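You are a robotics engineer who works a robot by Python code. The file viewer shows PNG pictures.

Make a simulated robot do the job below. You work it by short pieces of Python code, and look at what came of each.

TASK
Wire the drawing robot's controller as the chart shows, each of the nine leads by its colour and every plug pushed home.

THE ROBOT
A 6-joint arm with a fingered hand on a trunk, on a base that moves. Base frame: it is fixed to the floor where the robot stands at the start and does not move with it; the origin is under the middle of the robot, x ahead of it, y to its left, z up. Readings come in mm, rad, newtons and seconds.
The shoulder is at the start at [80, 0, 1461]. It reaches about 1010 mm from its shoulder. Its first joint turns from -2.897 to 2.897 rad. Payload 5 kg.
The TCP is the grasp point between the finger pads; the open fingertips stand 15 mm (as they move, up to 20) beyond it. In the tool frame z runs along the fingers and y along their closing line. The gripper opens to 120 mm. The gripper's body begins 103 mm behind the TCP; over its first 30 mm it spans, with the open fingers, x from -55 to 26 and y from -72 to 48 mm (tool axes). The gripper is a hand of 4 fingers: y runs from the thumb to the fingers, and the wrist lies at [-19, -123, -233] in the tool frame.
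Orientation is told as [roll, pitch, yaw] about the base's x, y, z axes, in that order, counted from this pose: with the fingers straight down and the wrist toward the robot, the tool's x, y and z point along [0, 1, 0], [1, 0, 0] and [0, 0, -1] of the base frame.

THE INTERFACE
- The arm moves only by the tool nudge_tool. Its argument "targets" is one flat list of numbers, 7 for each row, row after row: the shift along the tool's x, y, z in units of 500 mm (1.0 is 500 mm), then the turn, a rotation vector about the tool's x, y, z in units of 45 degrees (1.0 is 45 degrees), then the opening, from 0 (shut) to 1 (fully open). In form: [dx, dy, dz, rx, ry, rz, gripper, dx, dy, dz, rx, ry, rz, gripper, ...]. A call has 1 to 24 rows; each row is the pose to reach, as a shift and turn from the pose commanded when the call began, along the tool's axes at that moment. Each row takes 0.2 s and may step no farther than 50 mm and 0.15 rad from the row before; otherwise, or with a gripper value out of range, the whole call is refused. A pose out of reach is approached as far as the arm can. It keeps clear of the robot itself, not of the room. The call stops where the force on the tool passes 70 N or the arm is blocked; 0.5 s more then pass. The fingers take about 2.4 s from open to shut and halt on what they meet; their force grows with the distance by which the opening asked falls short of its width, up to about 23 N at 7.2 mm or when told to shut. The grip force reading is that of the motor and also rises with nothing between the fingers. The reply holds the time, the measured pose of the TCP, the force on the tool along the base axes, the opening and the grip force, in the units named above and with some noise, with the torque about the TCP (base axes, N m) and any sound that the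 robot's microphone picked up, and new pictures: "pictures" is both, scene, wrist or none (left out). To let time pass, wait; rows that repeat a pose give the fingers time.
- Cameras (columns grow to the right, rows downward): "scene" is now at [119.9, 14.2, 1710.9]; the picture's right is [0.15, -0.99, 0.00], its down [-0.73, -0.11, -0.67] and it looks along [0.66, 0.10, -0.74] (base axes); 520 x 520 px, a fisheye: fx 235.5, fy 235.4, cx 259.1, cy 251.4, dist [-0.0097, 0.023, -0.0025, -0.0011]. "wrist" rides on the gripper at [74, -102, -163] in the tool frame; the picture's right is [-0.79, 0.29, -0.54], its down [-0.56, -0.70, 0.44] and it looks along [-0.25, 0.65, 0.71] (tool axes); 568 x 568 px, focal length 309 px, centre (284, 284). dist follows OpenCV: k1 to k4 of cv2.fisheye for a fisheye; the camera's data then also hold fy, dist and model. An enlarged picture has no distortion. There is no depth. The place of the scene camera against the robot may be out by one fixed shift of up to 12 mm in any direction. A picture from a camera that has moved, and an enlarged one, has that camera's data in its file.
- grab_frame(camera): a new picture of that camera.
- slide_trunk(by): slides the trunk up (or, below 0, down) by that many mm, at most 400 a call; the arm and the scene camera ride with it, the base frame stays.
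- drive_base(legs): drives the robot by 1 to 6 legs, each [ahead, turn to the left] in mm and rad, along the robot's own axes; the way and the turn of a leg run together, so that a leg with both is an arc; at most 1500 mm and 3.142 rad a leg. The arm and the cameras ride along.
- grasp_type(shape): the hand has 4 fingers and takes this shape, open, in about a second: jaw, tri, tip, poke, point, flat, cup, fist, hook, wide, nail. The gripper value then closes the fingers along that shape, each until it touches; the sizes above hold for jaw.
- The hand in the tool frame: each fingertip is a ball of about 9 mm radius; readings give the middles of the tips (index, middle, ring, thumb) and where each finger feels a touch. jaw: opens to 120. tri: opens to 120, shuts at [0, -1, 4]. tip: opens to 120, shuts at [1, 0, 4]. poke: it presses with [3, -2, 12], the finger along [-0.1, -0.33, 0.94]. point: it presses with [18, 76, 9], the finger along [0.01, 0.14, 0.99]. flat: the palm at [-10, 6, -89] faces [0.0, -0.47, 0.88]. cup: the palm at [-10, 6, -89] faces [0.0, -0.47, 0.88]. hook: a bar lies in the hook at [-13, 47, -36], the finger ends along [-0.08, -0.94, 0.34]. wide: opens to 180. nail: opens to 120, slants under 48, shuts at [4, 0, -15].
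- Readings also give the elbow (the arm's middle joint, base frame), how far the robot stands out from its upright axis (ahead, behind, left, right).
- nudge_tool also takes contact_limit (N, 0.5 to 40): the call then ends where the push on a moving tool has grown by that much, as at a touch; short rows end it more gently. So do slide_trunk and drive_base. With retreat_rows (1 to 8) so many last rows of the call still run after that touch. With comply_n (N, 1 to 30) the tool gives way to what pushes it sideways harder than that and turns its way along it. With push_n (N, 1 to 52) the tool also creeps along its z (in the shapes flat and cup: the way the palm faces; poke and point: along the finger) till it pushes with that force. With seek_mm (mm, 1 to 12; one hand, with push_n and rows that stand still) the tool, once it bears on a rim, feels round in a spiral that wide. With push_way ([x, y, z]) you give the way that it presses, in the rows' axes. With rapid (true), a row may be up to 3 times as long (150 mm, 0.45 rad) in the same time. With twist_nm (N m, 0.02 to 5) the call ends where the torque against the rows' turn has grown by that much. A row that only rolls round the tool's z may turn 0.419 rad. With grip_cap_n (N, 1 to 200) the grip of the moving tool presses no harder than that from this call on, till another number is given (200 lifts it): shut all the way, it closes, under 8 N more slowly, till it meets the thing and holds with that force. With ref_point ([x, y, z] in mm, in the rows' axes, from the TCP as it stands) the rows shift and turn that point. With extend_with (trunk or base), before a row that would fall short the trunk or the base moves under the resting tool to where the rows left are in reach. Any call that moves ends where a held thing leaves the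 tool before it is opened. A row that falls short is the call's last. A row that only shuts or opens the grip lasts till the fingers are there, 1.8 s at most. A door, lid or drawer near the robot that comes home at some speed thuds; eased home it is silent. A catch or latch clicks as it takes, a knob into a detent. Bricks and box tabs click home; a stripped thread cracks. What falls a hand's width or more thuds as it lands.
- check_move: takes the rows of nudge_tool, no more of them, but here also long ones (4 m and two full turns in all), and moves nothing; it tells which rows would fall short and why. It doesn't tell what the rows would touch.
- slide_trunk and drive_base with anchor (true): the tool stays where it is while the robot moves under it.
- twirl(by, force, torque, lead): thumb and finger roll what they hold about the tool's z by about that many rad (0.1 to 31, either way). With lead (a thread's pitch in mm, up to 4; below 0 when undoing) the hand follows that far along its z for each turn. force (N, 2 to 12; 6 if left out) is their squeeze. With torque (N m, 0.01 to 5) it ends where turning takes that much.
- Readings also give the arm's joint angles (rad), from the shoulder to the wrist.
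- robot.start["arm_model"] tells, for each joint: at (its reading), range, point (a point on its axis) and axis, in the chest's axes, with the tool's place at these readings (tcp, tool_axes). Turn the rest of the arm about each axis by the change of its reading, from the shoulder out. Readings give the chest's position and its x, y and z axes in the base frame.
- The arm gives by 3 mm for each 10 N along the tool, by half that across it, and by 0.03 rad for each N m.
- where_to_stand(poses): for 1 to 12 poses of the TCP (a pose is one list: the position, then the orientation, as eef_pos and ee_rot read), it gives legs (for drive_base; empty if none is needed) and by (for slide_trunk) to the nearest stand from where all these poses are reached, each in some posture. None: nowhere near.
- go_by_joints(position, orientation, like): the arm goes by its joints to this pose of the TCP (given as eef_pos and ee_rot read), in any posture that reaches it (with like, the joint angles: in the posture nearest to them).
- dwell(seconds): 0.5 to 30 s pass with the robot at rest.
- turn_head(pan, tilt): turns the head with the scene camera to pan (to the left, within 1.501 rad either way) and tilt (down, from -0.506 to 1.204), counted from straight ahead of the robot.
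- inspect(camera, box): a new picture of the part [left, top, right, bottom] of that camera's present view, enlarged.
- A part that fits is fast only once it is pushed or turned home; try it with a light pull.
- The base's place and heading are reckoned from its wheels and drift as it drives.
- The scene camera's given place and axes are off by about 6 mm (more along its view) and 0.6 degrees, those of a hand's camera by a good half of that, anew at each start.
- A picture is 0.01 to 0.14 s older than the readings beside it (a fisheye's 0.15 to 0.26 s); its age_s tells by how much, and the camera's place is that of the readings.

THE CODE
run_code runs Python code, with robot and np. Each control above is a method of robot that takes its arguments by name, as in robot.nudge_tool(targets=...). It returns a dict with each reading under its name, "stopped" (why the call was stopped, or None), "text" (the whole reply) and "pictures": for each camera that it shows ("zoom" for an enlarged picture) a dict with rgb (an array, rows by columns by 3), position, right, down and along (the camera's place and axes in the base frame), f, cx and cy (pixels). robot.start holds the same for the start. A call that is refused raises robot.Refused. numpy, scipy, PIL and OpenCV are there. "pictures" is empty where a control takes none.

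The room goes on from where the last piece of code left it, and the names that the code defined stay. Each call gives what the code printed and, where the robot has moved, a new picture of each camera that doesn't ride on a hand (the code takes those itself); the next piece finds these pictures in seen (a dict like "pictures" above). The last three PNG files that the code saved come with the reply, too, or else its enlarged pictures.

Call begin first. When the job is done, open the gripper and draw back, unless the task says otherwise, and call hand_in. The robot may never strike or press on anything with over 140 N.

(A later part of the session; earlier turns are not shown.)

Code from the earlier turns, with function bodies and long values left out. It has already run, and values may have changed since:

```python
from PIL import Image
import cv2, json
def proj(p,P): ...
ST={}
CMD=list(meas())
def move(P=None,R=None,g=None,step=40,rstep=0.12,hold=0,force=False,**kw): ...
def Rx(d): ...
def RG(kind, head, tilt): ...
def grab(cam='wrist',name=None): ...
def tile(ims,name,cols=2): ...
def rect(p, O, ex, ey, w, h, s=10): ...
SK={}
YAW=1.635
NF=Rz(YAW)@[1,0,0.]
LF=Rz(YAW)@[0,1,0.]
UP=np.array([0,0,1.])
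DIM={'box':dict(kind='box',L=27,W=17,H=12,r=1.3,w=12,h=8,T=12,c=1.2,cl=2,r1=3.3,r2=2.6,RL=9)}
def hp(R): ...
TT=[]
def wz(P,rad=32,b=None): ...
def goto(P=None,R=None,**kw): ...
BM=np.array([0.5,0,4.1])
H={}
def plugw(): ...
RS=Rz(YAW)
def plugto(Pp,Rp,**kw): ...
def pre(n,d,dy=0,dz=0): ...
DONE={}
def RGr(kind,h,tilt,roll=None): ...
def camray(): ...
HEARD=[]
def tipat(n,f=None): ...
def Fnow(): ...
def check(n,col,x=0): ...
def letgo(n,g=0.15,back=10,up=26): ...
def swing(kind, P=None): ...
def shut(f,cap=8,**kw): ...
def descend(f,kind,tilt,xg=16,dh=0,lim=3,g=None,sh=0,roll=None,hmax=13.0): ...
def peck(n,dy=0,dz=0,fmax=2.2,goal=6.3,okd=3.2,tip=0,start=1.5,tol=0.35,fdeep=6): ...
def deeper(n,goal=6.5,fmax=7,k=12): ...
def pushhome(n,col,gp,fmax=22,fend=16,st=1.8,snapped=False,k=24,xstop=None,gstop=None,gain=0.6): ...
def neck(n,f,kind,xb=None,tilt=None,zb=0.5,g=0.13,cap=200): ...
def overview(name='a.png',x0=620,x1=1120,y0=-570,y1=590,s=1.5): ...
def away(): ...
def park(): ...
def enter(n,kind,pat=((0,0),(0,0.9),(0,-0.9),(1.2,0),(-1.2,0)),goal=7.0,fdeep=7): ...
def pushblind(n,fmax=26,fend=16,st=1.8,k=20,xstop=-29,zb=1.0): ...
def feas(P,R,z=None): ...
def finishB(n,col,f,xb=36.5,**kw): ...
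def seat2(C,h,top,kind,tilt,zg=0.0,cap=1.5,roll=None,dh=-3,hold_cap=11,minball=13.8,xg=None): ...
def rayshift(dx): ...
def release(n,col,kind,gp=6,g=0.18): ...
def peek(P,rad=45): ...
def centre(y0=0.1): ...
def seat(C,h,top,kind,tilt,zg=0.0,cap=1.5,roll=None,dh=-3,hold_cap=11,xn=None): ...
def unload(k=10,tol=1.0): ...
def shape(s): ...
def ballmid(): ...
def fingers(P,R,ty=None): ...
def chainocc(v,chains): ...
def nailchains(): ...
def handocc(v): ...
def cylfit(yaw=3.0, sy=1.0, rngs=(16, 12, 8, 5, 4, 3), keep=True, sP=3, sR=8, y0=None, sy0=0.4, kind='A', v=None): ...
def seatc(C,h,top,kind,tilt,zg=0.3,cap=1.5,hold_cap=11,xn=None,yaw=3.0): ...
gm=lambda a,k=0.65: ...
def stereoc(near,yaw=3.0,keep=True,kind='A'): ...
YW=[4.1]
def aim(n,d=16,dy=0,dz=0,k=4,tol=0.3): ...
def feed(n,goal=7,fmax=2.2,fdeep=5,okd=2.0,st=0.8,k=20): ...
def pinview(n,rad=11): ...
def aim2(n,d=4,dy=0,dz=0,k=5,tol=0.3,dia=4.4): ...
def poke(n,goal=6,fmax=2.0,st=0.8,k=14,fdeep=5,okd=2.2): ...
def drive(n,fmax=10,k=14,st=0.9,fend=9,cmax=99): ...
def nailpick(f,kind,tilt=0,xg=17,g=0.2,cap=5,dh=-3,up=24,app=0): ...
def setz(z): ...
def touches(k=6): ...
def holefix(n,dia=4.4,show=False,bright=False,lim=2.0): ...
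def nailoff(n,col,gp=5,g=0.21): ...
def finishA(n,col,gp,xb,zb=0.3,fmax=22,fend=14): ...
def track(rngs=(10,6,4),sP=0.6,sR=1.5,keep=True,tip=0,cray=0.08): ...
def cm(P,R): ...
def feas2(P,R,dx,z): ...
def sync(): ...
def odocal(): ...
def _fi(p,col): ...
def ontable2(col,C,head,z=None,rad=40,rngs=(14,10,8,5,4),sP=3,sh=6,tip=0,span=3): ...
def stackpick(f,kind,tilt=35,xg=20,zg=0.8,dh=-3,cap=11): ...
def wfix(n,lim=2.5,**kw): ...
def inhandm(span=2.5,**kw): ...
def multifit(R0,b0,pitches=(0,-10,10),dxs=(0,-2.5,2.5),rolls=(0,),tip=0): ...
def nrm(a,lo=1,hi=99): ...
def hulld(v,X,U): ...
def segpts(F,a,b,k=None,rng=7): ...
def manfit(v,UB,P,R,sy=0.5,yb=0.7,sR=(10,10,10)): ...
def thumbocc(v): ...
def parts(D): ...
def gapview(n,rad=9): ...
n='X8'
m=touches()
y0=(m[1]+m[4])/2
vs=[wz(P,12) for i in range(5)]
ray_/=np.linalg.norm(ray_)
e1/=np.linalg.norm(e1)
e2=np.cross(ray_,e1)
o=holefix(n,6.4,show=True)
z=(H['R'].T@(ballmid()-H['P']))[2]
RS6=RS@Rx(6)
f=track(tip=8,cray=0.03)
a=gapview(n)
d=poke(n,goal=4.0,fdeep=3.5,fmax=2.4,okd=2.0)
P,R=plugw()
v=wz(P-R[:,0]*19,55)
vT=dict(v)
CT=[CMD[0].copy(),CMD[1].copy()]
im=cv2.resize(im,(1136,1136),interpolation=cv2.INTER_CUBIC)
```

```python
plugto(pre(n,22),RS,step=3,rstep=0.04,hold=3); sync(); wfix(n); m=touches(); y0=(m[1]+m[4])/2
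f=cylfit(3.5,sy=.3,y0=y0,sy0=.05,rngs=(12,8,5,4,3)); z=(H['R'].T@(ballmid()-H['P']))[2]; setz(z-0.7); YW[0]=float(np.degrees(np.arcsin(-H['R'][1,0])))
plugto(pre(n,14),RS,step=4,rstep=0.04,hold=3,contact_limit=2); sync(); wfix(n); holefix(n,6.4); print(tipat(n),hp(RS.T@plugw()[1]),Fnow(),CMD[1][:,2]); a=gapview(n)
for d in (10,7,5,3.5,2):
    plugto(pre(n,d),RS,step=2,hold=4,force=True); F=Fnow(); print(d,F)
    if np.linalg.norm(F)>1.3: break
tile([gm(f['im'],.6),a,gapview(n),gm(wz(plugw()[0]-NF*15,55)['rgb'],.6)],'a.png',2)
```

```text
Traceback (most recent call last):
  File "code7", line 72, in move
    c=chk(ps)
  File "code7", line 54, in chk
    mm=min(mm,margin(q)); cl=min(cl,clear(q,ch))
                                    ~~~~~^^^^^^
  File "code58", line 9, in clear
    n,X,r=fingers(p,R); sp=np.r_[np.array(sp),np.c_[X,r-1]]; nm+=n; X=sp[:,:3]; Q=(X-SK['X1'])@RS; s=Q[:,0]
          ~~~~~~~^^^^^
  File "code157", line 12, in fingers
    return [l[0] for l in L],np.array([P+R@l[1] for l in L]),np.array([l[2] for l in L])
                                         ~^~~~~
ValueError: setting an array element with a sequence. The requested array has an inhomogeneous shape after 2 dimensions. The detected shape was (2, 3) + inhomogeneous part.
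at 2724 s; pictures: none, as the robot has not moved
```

```python
import linecache,re
sv=CT; c1=sv[1].T@(vT['position']-sv[0]); print(c1)
try: c2=np.mean([t[0] for t in TT],0); print(c2)
except Exception as e: print(e)
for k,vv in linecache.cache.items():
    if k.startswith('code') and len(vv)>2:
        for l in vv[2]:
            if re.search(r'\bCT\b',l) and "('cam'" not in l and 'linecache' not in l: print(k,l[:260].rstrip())
```

```text
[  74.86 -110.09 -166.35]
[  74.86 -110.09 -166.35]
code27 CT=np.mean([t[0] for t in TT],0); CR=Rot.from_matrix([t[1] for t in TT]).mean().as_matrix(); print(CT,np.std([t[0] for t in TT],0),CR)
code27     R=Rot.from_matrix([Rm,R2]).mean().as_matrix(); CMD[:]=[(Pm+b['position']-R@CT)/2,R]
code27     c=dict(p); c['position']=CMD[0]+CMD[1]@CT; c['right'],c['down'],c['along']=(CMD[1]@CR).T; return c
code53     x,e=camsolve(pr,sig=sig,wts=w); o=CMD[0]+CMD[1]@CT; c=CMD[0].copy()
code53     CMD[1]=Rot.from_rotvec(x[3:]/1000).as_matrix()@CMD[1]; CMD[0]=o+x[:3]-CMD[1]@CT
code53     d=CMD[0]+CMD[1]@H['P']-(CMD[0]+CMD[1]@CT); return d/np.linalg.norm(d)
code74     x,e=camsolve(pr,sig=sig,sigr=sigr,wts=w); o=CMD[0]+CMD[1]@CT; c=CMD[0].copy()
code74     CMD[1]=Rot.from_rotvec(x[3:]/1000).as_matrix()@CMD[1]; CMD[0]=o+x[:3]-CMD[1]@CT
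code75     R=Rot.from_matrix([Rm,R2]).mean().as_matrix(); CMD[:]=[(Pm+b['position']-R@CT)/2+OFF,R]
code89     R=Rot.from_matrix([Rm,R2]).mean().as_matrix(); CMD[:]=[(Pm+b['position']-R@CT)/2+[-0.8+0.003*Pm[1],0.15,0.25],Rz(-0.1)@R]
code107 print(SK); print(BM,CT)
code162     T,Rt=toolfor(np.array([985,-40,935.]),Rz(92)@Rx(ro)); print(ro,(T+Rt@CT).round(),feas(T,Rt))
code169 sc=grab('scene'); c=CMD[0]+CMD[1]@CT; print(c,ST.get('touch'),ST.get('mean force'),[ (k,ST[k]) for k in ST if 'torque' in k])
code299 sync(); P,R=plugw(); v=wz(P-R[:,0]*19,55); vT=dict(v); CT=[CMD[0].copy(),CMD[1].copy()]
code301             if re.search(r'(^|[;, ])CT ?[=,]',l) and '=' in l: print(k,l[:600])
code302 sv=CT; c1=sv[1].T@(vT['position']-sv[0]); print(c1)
at 2724 s; pictures: none, as the robot has not moved
```

```python
CT=c2
plugto(pre(n,22),RS,step=3,rstep=0.04,hold=3); sync(); wfix(n); m=touches(); y0=(m[1]+m[4])/2
f=cylfit(3.5,sy=.3,y0=y0,sy0=.05,rngs=(12,8,5,4,3)); z=(H['R'].T@(ballmid()-H['P']))[2]; setz(z-0.7); YW[0]=float(np.degrees(np.arcsin(-H['R'][1,0])))
plugto(pre(n,14),RS,step=4,rstep=0.04,hold=3,contact_limit=2); sync(); wfix(n); holefix(n,6.4); print(tipat(n),hp(RS.T@plugw()[1]),Fnow(),CMD[1][:,2]); a=gapview(n)
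for d in (10,7,5,3.5,2):
    plugto(pre(n,d),RS,step=2,hold=4,force=True); F=Fnow(); print(d,F)
    if np.linalg.norm(F)>1.3: break
tile([gm(f['im'],.6),a,gapview(n),gm(wz(plugw()[0]-NF*15,55)['rgb'],.6)],'a.png',2)
```

```text
fix [0.2  0.06 0.14] [-0.3  -0.76 -2.62] 16 ['X8'] res 0.02 0.39
touch [  4.2   4.  -11.9] [  3.   -8.1 -13. ] tips [  4.5  10.4 -14.5] [  2.8 -15.1 -16.9] gf 7.6 6
cyl: hpr [2.1 0.7 0.1] ball [-18.8   0.3   5.8] tool yaw 4.0 tilt 21.0 fit 93 112 0.42
moved by -0.8 [-18.82  -0.13   5.1 ]
fix [-0.4  -0.39 -0.47] [-0.54  0.1  -0.1 ] 2 ['X8'] res 0.12 0.21
  hole 0.0 0.03 score 0.98 graze 0.109
[-13.13  -0.08   0.  ] [ 0.   0.1 -0. ] [-0.34 -0.28  0.23] [ 0.36 -0.01 -0.93]
10 [ 0.13  0.08 -0.59]
7 [-0.16 -0.04 -0.08]
5 [-0.25 -0.32  0.32]
3.5 [-0.44 -0.78  0.87]
2 [-0.49 -0.14  0.72]
at 2736 s; pictures: scene, a.png
```

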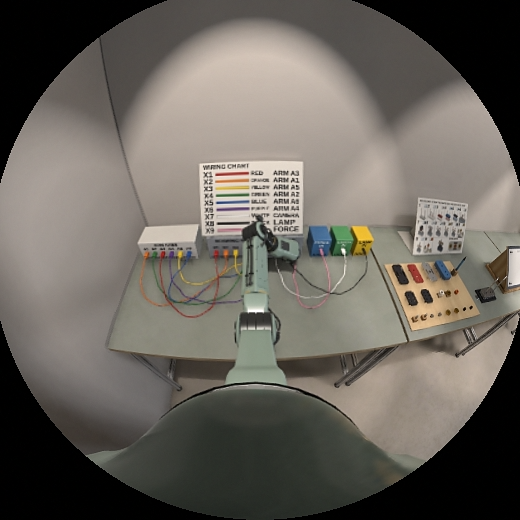

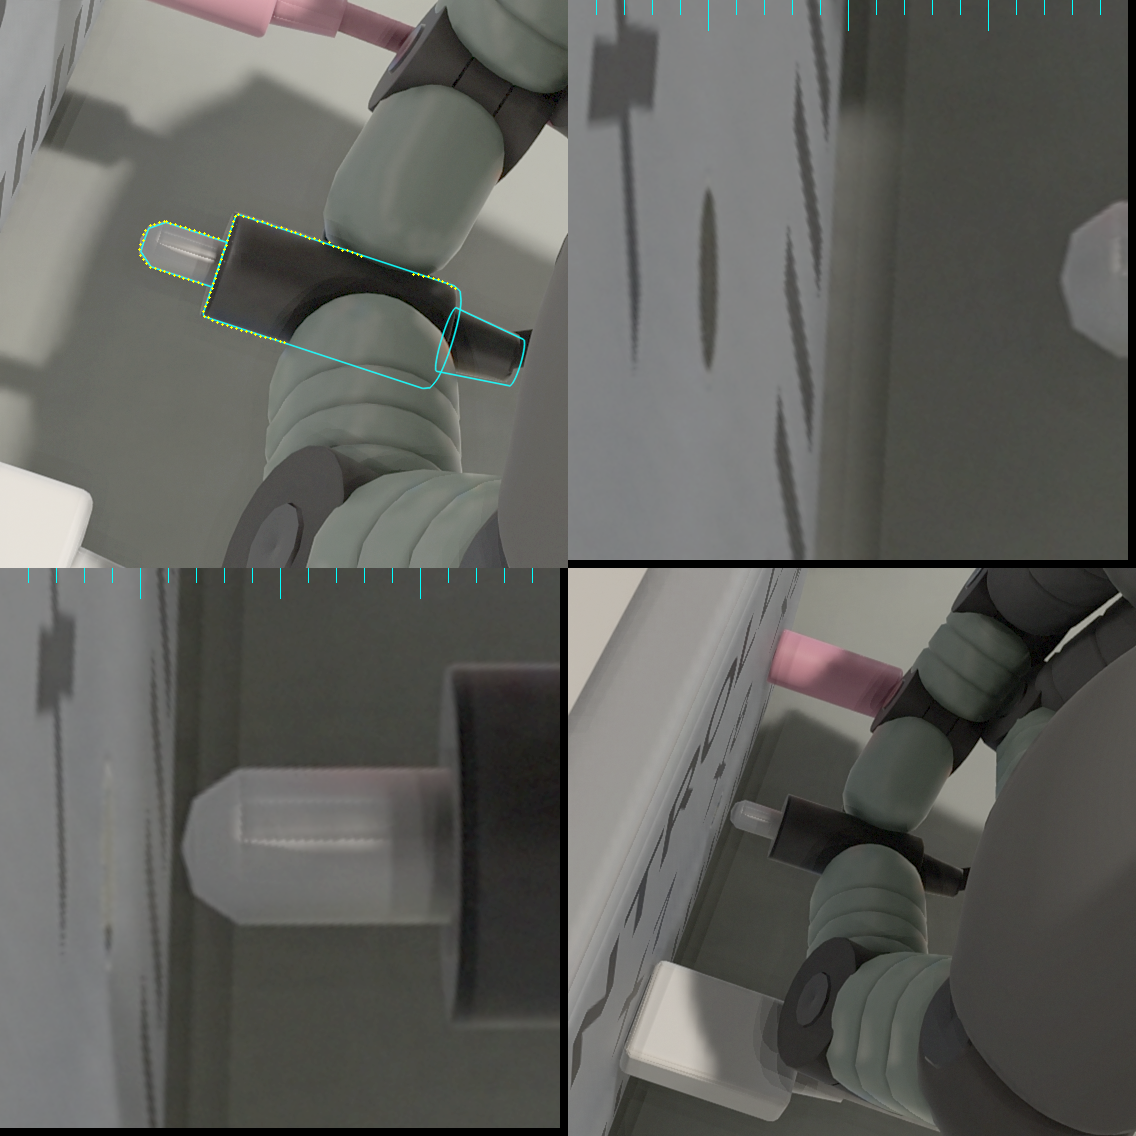

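```python
RS1=RS@Rx(1.5); e1=np.cross(NF,camray()); e1/=np.linalg.norm(e1)
plugto(pre(n,2)+e1*0.5,RS1,step=2,hold=4,force=True); print(Fnow()); ims=[gapview(n)]
for i in range(5):
    move(CMD[0]+NF*1.0,hold=4,force=True); F=Fnow(); print('cmd',tipat(n),F)
    if i==2: ims.append(gapview(n))
    if -F[0]>3.2: break
ims.append(gapview(n)); tile(ims,'a.png',3)
```

```text
[-0.05 -0.06  0.21]
cmd [-1.    0.43 -0.26] [ 0.46 -0.1  -0.11]
cmd [ 0.    0.43 -0.26] [-0.66 -0.17  0.61]
cmd [ 1.    0.43 -0.26] [-1.27 -1.22  0.74]
cmd [ 2.    0.43 -0.26] [-2.59 -0.21  1.82]
cmd [ 3.    0.43 -0.26] [-4.04  0.62  1.69]
at 2743 s; pictures: scene, a.png
```

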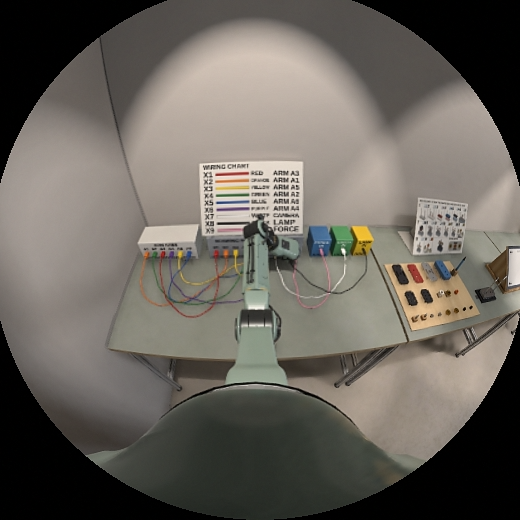

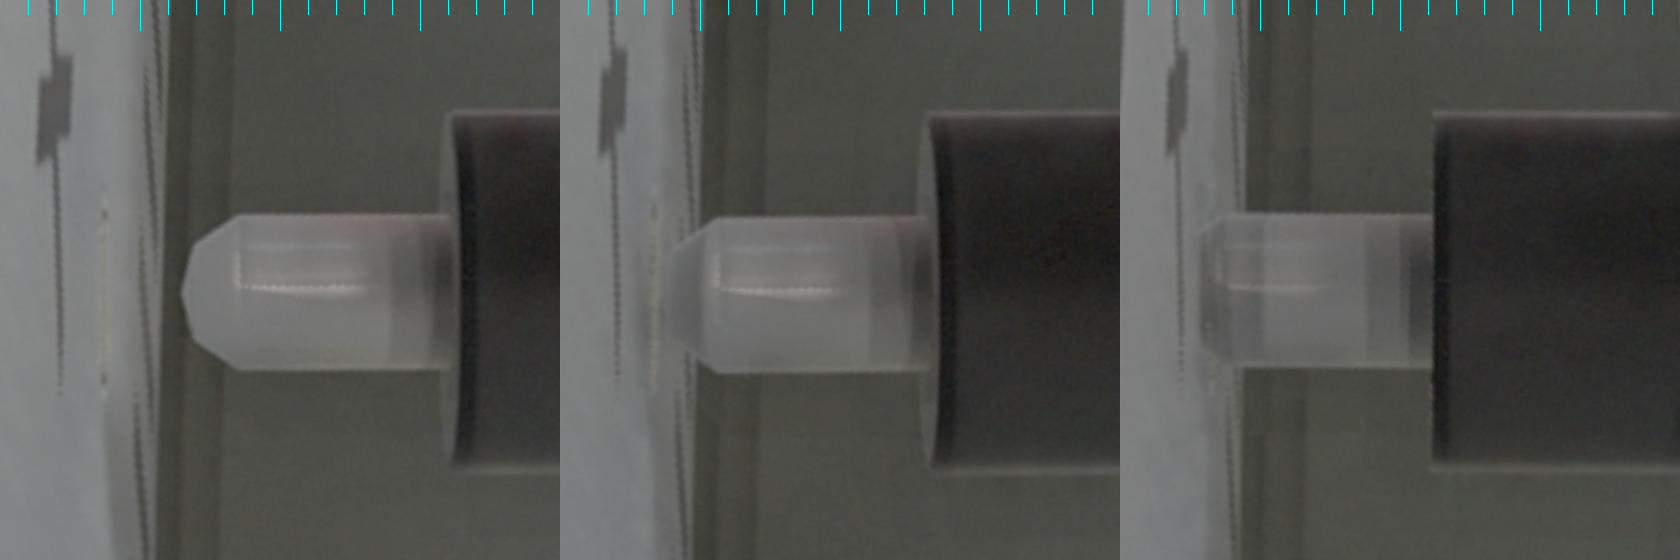

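```python
ims=[]; h0=len(HEARD)
for i in range(5):
    move(CMD[0]+NF*0.9,hold=4,force=True); F=Fnow(); print('cmd',tipat(n),F,ST.get('touch'))
    if i in(0,2): ims.append(gapview(n))
    if -F[0]>7.5: break
ims.append(gapview(n)); tile(ims+[gm(wz(plugw()[0]-NF*15,55)['rgb'],.6)],'a.png',2)
```

```text
cmd [ 3.9   0.43 -0.26] [-4.5   1.06  1.59] [[3.9, 3.9, -9.5], None, None, [2.2, -10.5, -11.2]]
cmd [ 4.8   0.43 -0.26] [-5.02  0.41  2.11] [[3.2, 3.1, -8.8], None, None, [1.6, -10.1, -10.8]]
cmd [ 5.7   0.43 -0.26] [-5.21  0.28  2.21] [[2.6, 4.0, -8.9], None, None, [2.2, -10.6, -11.3]]
cmd [ 6.6   0.43 -0.26] [-6.46  0.38  2.35] [[2.4, 4.5, -8.9], None, None, [1.9, -11.3, -11.2]]
cmd [ 7.5   0.43 -0.26] [-6.67  0.93  2.63] [[3.1, 4.0, -8.8], None, None, [2.5, -11.8, -10.7]]
at 2748 s; pictures: scene, a.png
```

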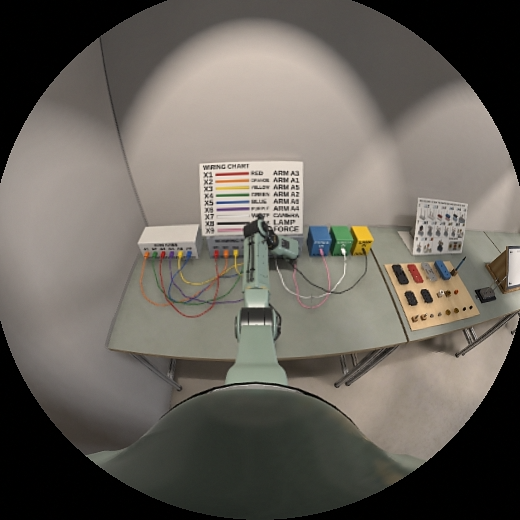

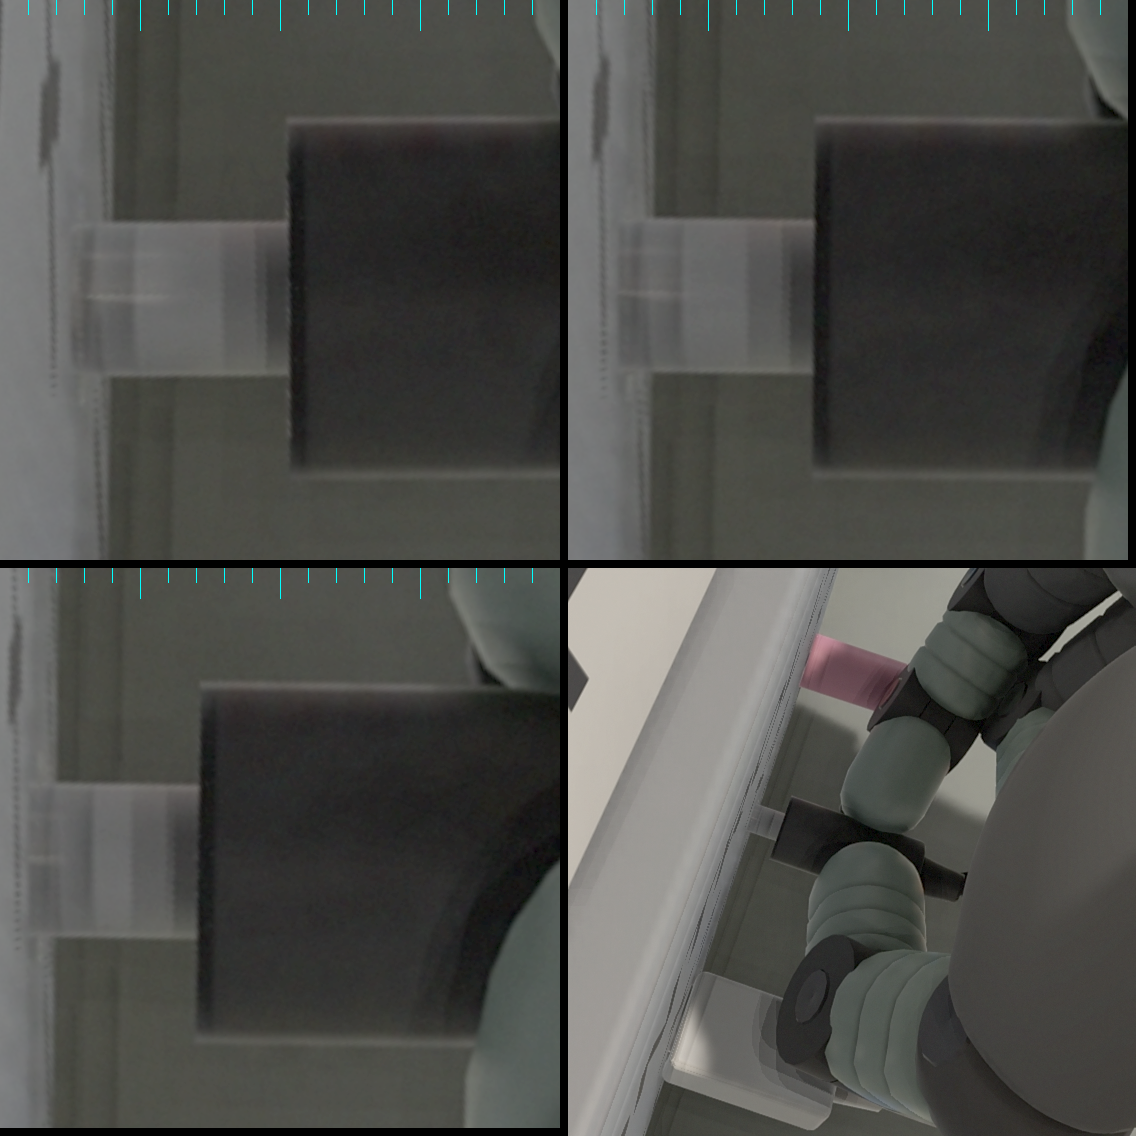

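```python
ims=[]; move(CMD[0]+UP*0.5,hold=3,force=True); print(Fnow())
for i in range(4):
    move(CMD[0]+NF*0.9,hold=4,force=True); F=Fnow(); print('cmd',tipat(n),F,ST['gripper_force'])
    if i in(1,): ims.append(gapview(n))
    if -F[0]>9.8 or len(HEARD)>h0: break
ims.append(gapview(n)); tile(ims+[gm(wz(plugw()[0]-NF*15,55)['rgb'],.6)],'a.png',3)
```

```text
[-6.65  0.3   1.24]
cmd [8.4  0.43 0.24] [-6.6   0.48  1.55] 10.8
cmd [9.3  0.43 0.24] [-8.09  0.31  1.19] 11.2
cmd [10.2   0.43  0.24] [-8.86  0.83  2.58] 10.9
cmd [11.1   0.43  0.24] [-9.44  0.76  2.52] 10.4
at 2753 s; pictures: scene, a.png
```

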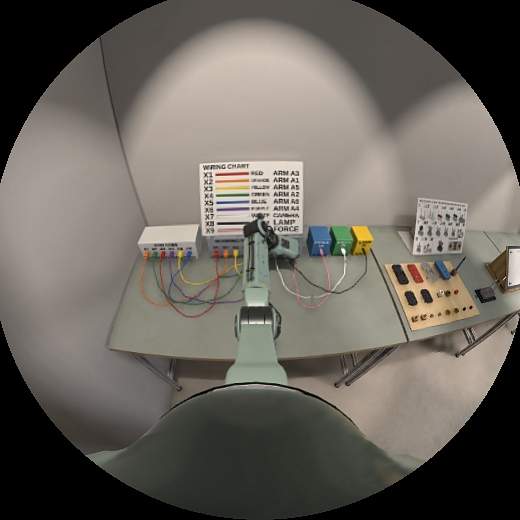

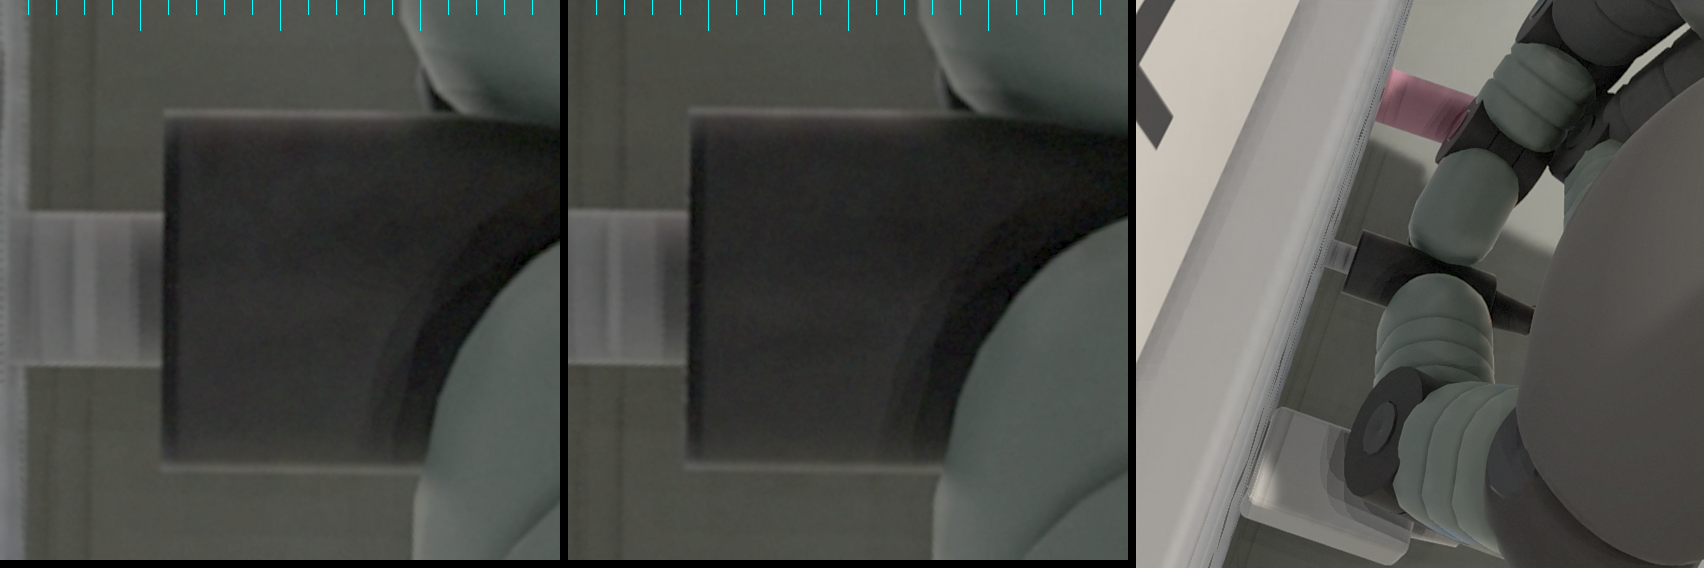

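```python
def gv(n):
    P=plugw()[0]; v=wz(P,14); ray_=P-v['position']; ray_/=np.linalg.norm(ray_); e1=np.cross(NF,ray_); e1/=np.linalg.norm(e1)
    im=gm(rect(v,P-NF*5,-NF,e1,28,28,20),0.55).copy()
    for k in range(0,28): cv2.line(im,(k*20,0),(k*20,14 if k%5 else 30),(0,255,255),1)
    return im
ims=[gv(n)]; move(CMD[0]+UP*0.5,hold=3,force=True); print(Fnow())
for i in range(4):
    move(CMD[0]+NF*0.9,hold=4,force=True); F=Fnow(); print('cmd',tipat(n),F,ST['gripper_force'])
    if i in(1,): ims.append(gv(n))
    if -F[0]>12 or len(HEARD)>h0: break
ims.append(gv(n)); tile(ims,'a.png',3)
```

```text
[-8.26  0.7   1.52]
cmd [12.    0.43  0.74] [-8.33  0.48  1.2 ] 11.0
cmd [12.9   0.43  0.74] [-8.19  0.42  1.46] 10.5
cmd [13.8   0.43  0.74] [-6.03  0.23  0.79] 11.2
cmd [14.7   0.43  0.74] [-7.54  0.49  0.59] 11.0
at 2759 s; pictures: scene, a.png
```

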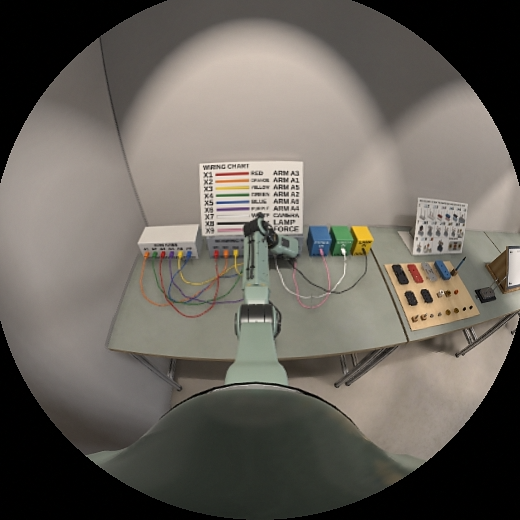

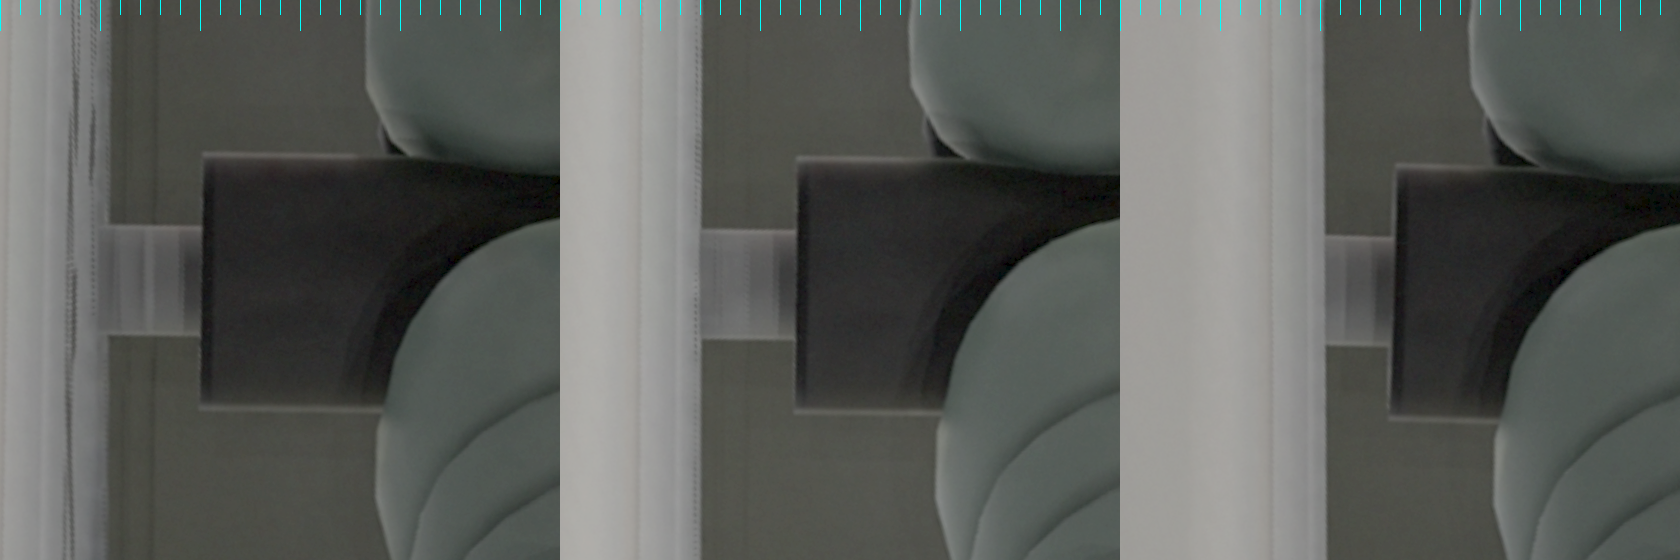

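```python
unload(); sync(); move(g=0.16,hold=6,force=True); print('open',ST['fingertips'][0],ST['fingertips'][3],ST.get('touch'),Fnow())
move(CMD[0]+UP*5+LF*1.0-NF*1,step=2.5,hold=2,force=True); print(ST.get('touch'),Fnow())
move(CMD[0]-NF*8+UP*22,step=5,force=True)
DONE[n]='black'; R=RGr('A',YAW-3,33,0); move(SK[n]-NF*55+UP*30-R@BM,R,step=10,rstep=0.08,hold=3); sync(); H.clear(); f=check(n,'black',4.7)
tile([gm(f['im'],.6),gapview(n),gm(grab('wrist')['rgb'])],'a.png',3)
```

```text
unloaded [0.3, 0.49, 0.3]
open [4.2, 20.0, -14.1] [3.1, -20.4, -16.6] [[-0.6, 40.3, -12.2], None, None, None] [-0.26  0.82  3.29]
None [ 0.1   0.43 -0.2 ]
CHECK X8 black gap 4.2 [ 0.3  -0.53] [-4.   0.9  0. ] 111 113
at 2768 s; pictures: scene, a.png
```

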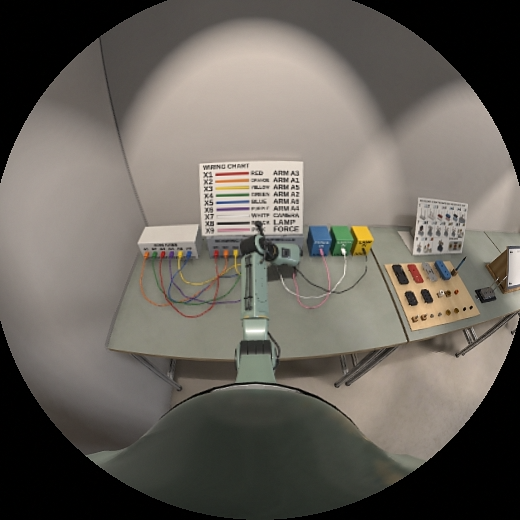

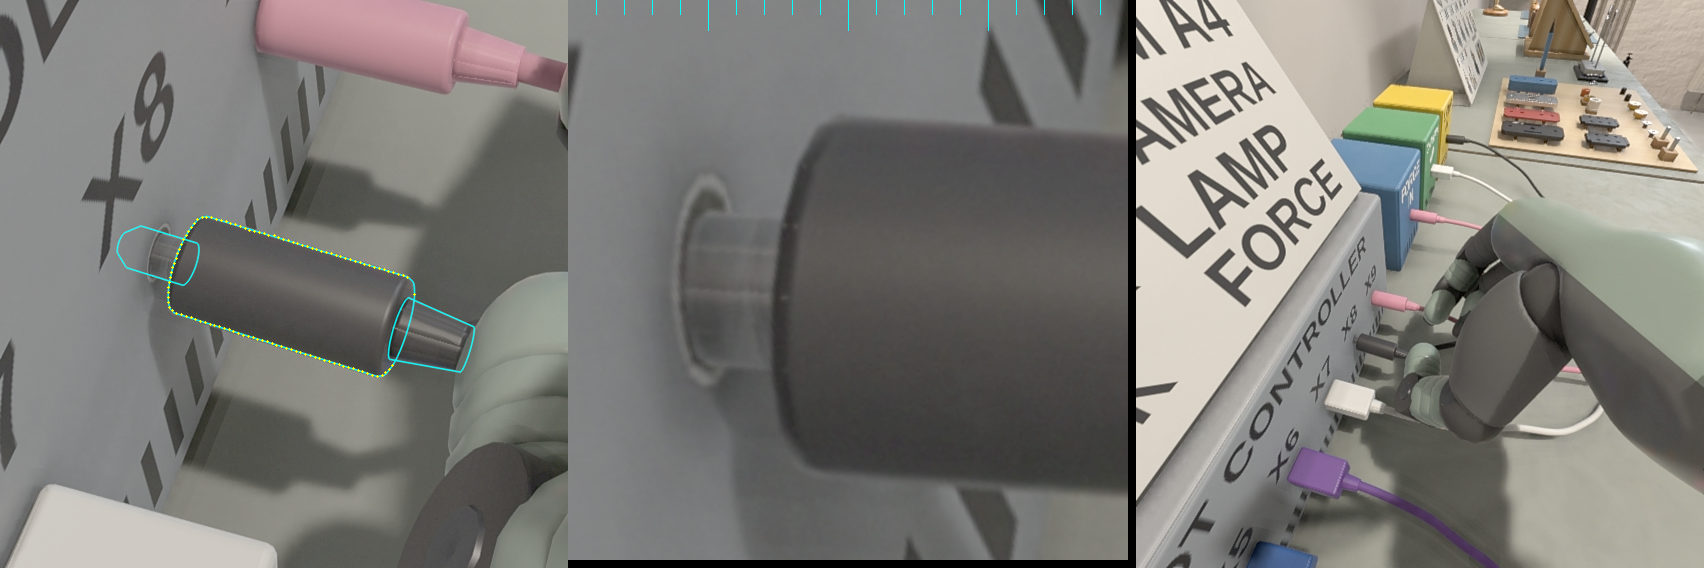

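```python
ims=finishA(n,'black',f['gap'],xb=28.4+7.5,zb=1.0); tile([gm(i,.7) for i in ims],'a.png',3); print(HEARD[-2:])
```

```text
CHECK X8 black gap 4.1 [ 0.16 -0.8 ] [-4.3  0.1  0. ] 107 114
neck [2.6, 10.5, 5.5] [0.2, -8.8, 4.2] [[3.4, 4.4, 5.9], None, None, [2.1, -3.1, 4.2]] [-1.42 -0.3   0.07] 23.2
  gap 4.4 [ 0.1  1.3 -0. ] ball [-41.    0.7  -0.1] F [-4.79 -1.04  0.26] 81 [1, 0, 0, 1]
  gap 4.2 [ 1.2  0.1 -0. ] ball [-40.4  -0.3   1.1] F [-6.72 -0.99 -0.3 ] 82 [1, 0, 0, 1]
  gap 4.1 [ 0.8  0.  -0. ] ball [-39.9   0.3   1.5] F [-8.83 -2.11 -0.46] 83 [1, 0, 0, 1]
  gap 3.7 [ 0.   0.1 -0. ] ball [-39.    0.5   0.9] F [-11.42  -2.61  -0.44] 77 [1, 0, 0, 1]
  gap 1.5 [-0.5  1.3  0. ] ball [-37.1   1.6   0.9] F [-9.69 -3.02  0.19] 77 [1, 0, 0, 1]
  >> HEARD snap at 2786.0
  gap 0.0 [-1.4  0.2  0. ] ball [-35.8   1.7   1.2] F [-9.   -2.72  0.02] 80 [1, 0, 0, 1]
  gap -0.6 [ 0.5  0.3 -0. ] ball [-35.    1.2   2.1] F [-10.04  -2.32  -0.24] 85 [1, 0, 0, 1]
  gap -0.6 [ 0.6  0.5 -0. ] ball [-34.6   1.2   2.3] F [-13.54  -2.61   0.31] 79 [1, 0, 0, 1]
  gap -0.6 [ 0.3 -0.2  0. ] ball [-34.1   1.3   2.8] F [-15.86  -2.59  -0.49] 74 [1, 0, 0, 1]
unloaded [-0.13, -0.49, 0.04]
CHECK X8 black gap -0.2 [-0.29 -0.03] [ 1.1 -1.3  0. ] 91 114
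snapped True
[(2633.0, 'snap'), (2786.0, 'snap')]
at 2797 s; pictures: scene, a.png
```

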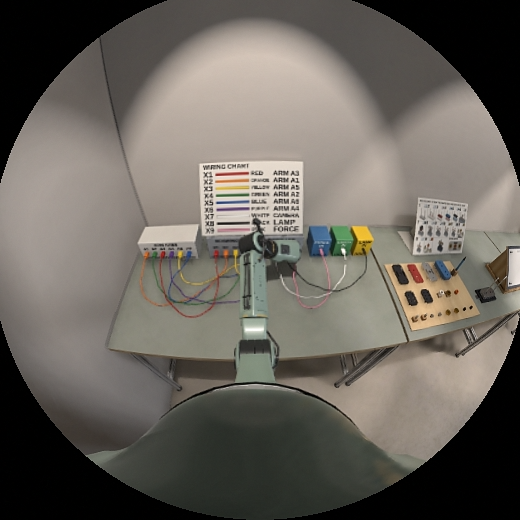

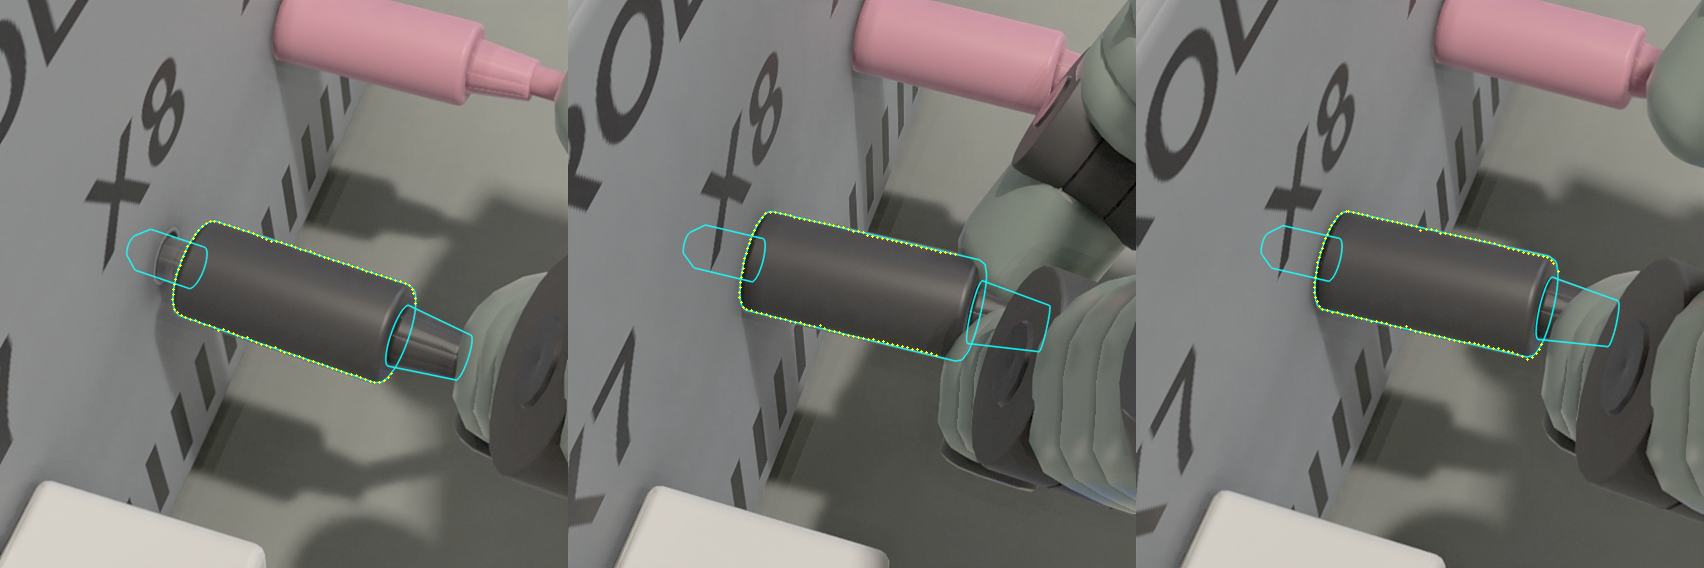

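```python
print(DONE); res={}; ims=[]
move(CMD[0]+UP*22-NF*8,step=8)
R=RGr('A',YAW-3,33,0)
for n in ['X1','X2','X3','X4','X5','X6','X7','X8','X9','FORCE','CAMERA']:
    goto(SK[n]-NF*50+UP*48-LF*12-R@BM,R,g=0.13); f=check(n,DONE[n],0); res[n]=round(float(f['gap']),1)
    im=cv2.resize(gm(f['v']['rgb'],.7)[90:480,60:510],(405,351)); cv2.putText(im,'%s %s %.1f'%(n,DONE[n],f['gap']),(6,342),0,.7,(0,255,255),2); ims.append(im)
tile(ims,'a.png',4); print(res)
```

```text
{'A6': 'blue', 'X5': 'blue', 'A5': 'yellow', 'X3': 'yellow', 'A1': 'orange', 'X2': 'orange', 'X6': 'purple', 'A4': 'purple', 'X9': 'pink', 'FORCE': 'pink', 'X4': 'green', 'A2': 'green', 'X7': 'white', 'CAMERA': 'white', 'X1': 'red', 'A3': 'red', 'LAMP': 'black', 'X8': 'black'}
CHECK X1 red gap 0.1 [-0.02  0.11] [ 1.7 -0.9  0.2] 116 134
CHECK X2 orange gap 0.5 [0.19 0.78] [ 2.7 -0.8  2.4] 113 135
CHECK X3 yellow gap 0.2 [0.32 0.77] [ 1.1 -1.3  1.1] 110 135
CHECK X4 green gap -0.0 [ 0.22 -0.04] [-0.  -1.2  1.4] 121 134
CHECK X5 blue gap 0.3 [0.03 0.53] [ 2.2 -0.8  1.7] 120 134
CHECK X6 purple gap 0.0 [ 0.31 -0.02] [-0.8 -1.   1.3] 113 134
CHECK X7 white gap 0.0 [0.35 0.3 ] [0.4 3.5 1.3] 121 128
CHECK X8 black gap -0.3 [-0.4  -0.38] [ 1.2 -1.3  0. ] 94 111
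CHECK X9 pink gap -0.6 [-0.27 -0.88] [-0.4  0.7  0. ] 85 112
CHECK FORCE pink gap -0.6 [0.13 0.42] [ 1.2  2.5 -0. ] 98 111
CHECK CAMERA white gap -0.1 [0.11 0.22] [ 0.3  3.4 -0.3] 112 128
{'X1': 0.1, 'X2': 0.5, 'X3': 0.2, 'X4': -0.0, 'X5': 0.3, 'X6': 0.0, 'X7': 0.0, 'X8': -0.3, 'X9': -0.6, 'FORCE': -0.6, 'CAMERA': -0.1}
at 2811 s; pictures: scene, a.png
```

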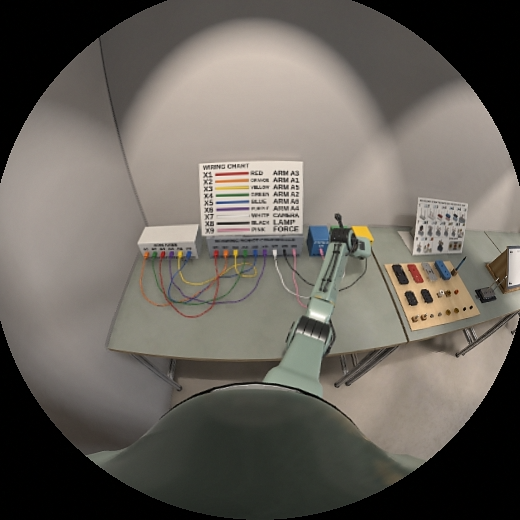

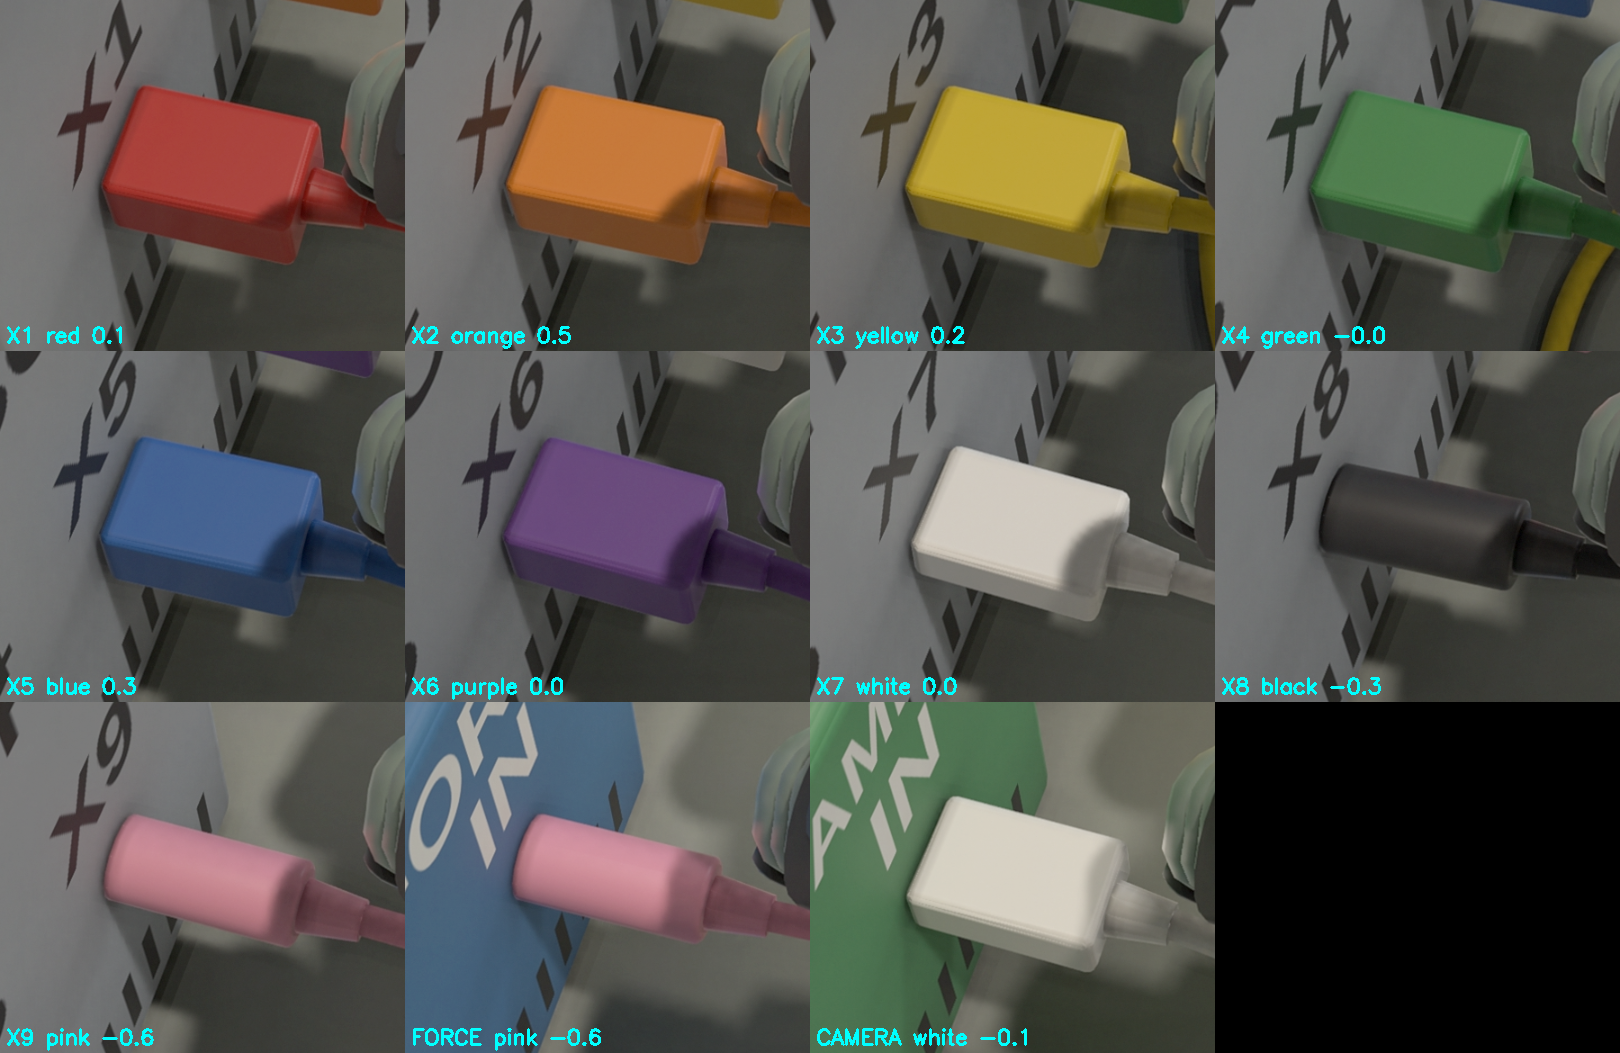

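```python
ims=[]
def look(n,P,R):
    goto(P,R,g=0.13); f=check(n,DONE[n],0); res[n]=round(float(f['gap']),1)
    im=cv2.resize(gm(f['v']['rgb'],.7)[90:480,60:510],(405,351)); cv2.putText(im,'%s %s %.1f'%(n,DONE[n],f['gap']),(6,342),0,.7,(0,255,255),2); ims.append(im)
R=RGr('A',YAW+4,36,0); look('LAMP',SK['LAMP']-NF*58+UP*48-LF*8-R@BM,R)
away(); move([950,280,975],RG('B',-40,20))
R=RGr('B',YAW-3,33,0)
for n in ['A6','A5','A4','A3','A2','A1']:
    look(n,SK[n]-NF*30+UP*48-LF*(0 if n!='A1' else 25)-R@BM,R)
tile(ims,'a.png',4); print(res)
```

```text
CHECK LAMP black gap -0.2 [-0.46 -0.87] [-0.5 -1.7 -0. ] 98 106
CHECK A6 blue gap -0.1 [ 0.48 -0.38] [-1.9 -0.4 -0.7] 115 125
CHECK A5 yellow gap -0.3 [-0.15 -0.17] [ 1.9  0.5 -0.8] 104 125
CHECK A4 purple gap -0.9 [ 0.22 -0.75] [ 1.7 -1.2  0.7] 107 125
CHECK A3 red gap -1.1 [ 0.75 -0.79] [ 0.2 -2.6 -0.8] 114 123
CHECK A2 green gap -1.2 [ 0.55 -0.85] [ 0.6 -0.8 -0.1] 106 125
CHECK A1 orange gap -0.5 [ 0.3  -0.17] [ 0.1  0.4 -0.8] 107 116
{'X1': 0.1, 'X2': 0.5, 'X3': 0.2, 'X4': -0.0, 'X5': 0.3, 'X6': 0.0, 'X7': 0.0, 'X8': -0.3, 'X9': -0.6, 'FORCE': -0.6, 'CAMERA': -0.1, 'LAMP': -0.2, 'A6': -0.1, 'A5': -0.3, 'A4': -0.9, 'A3': -1.1, 'A2': -1.2, 'A1': -0.5}
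at 2828 s; pictures: scene, a.png
```

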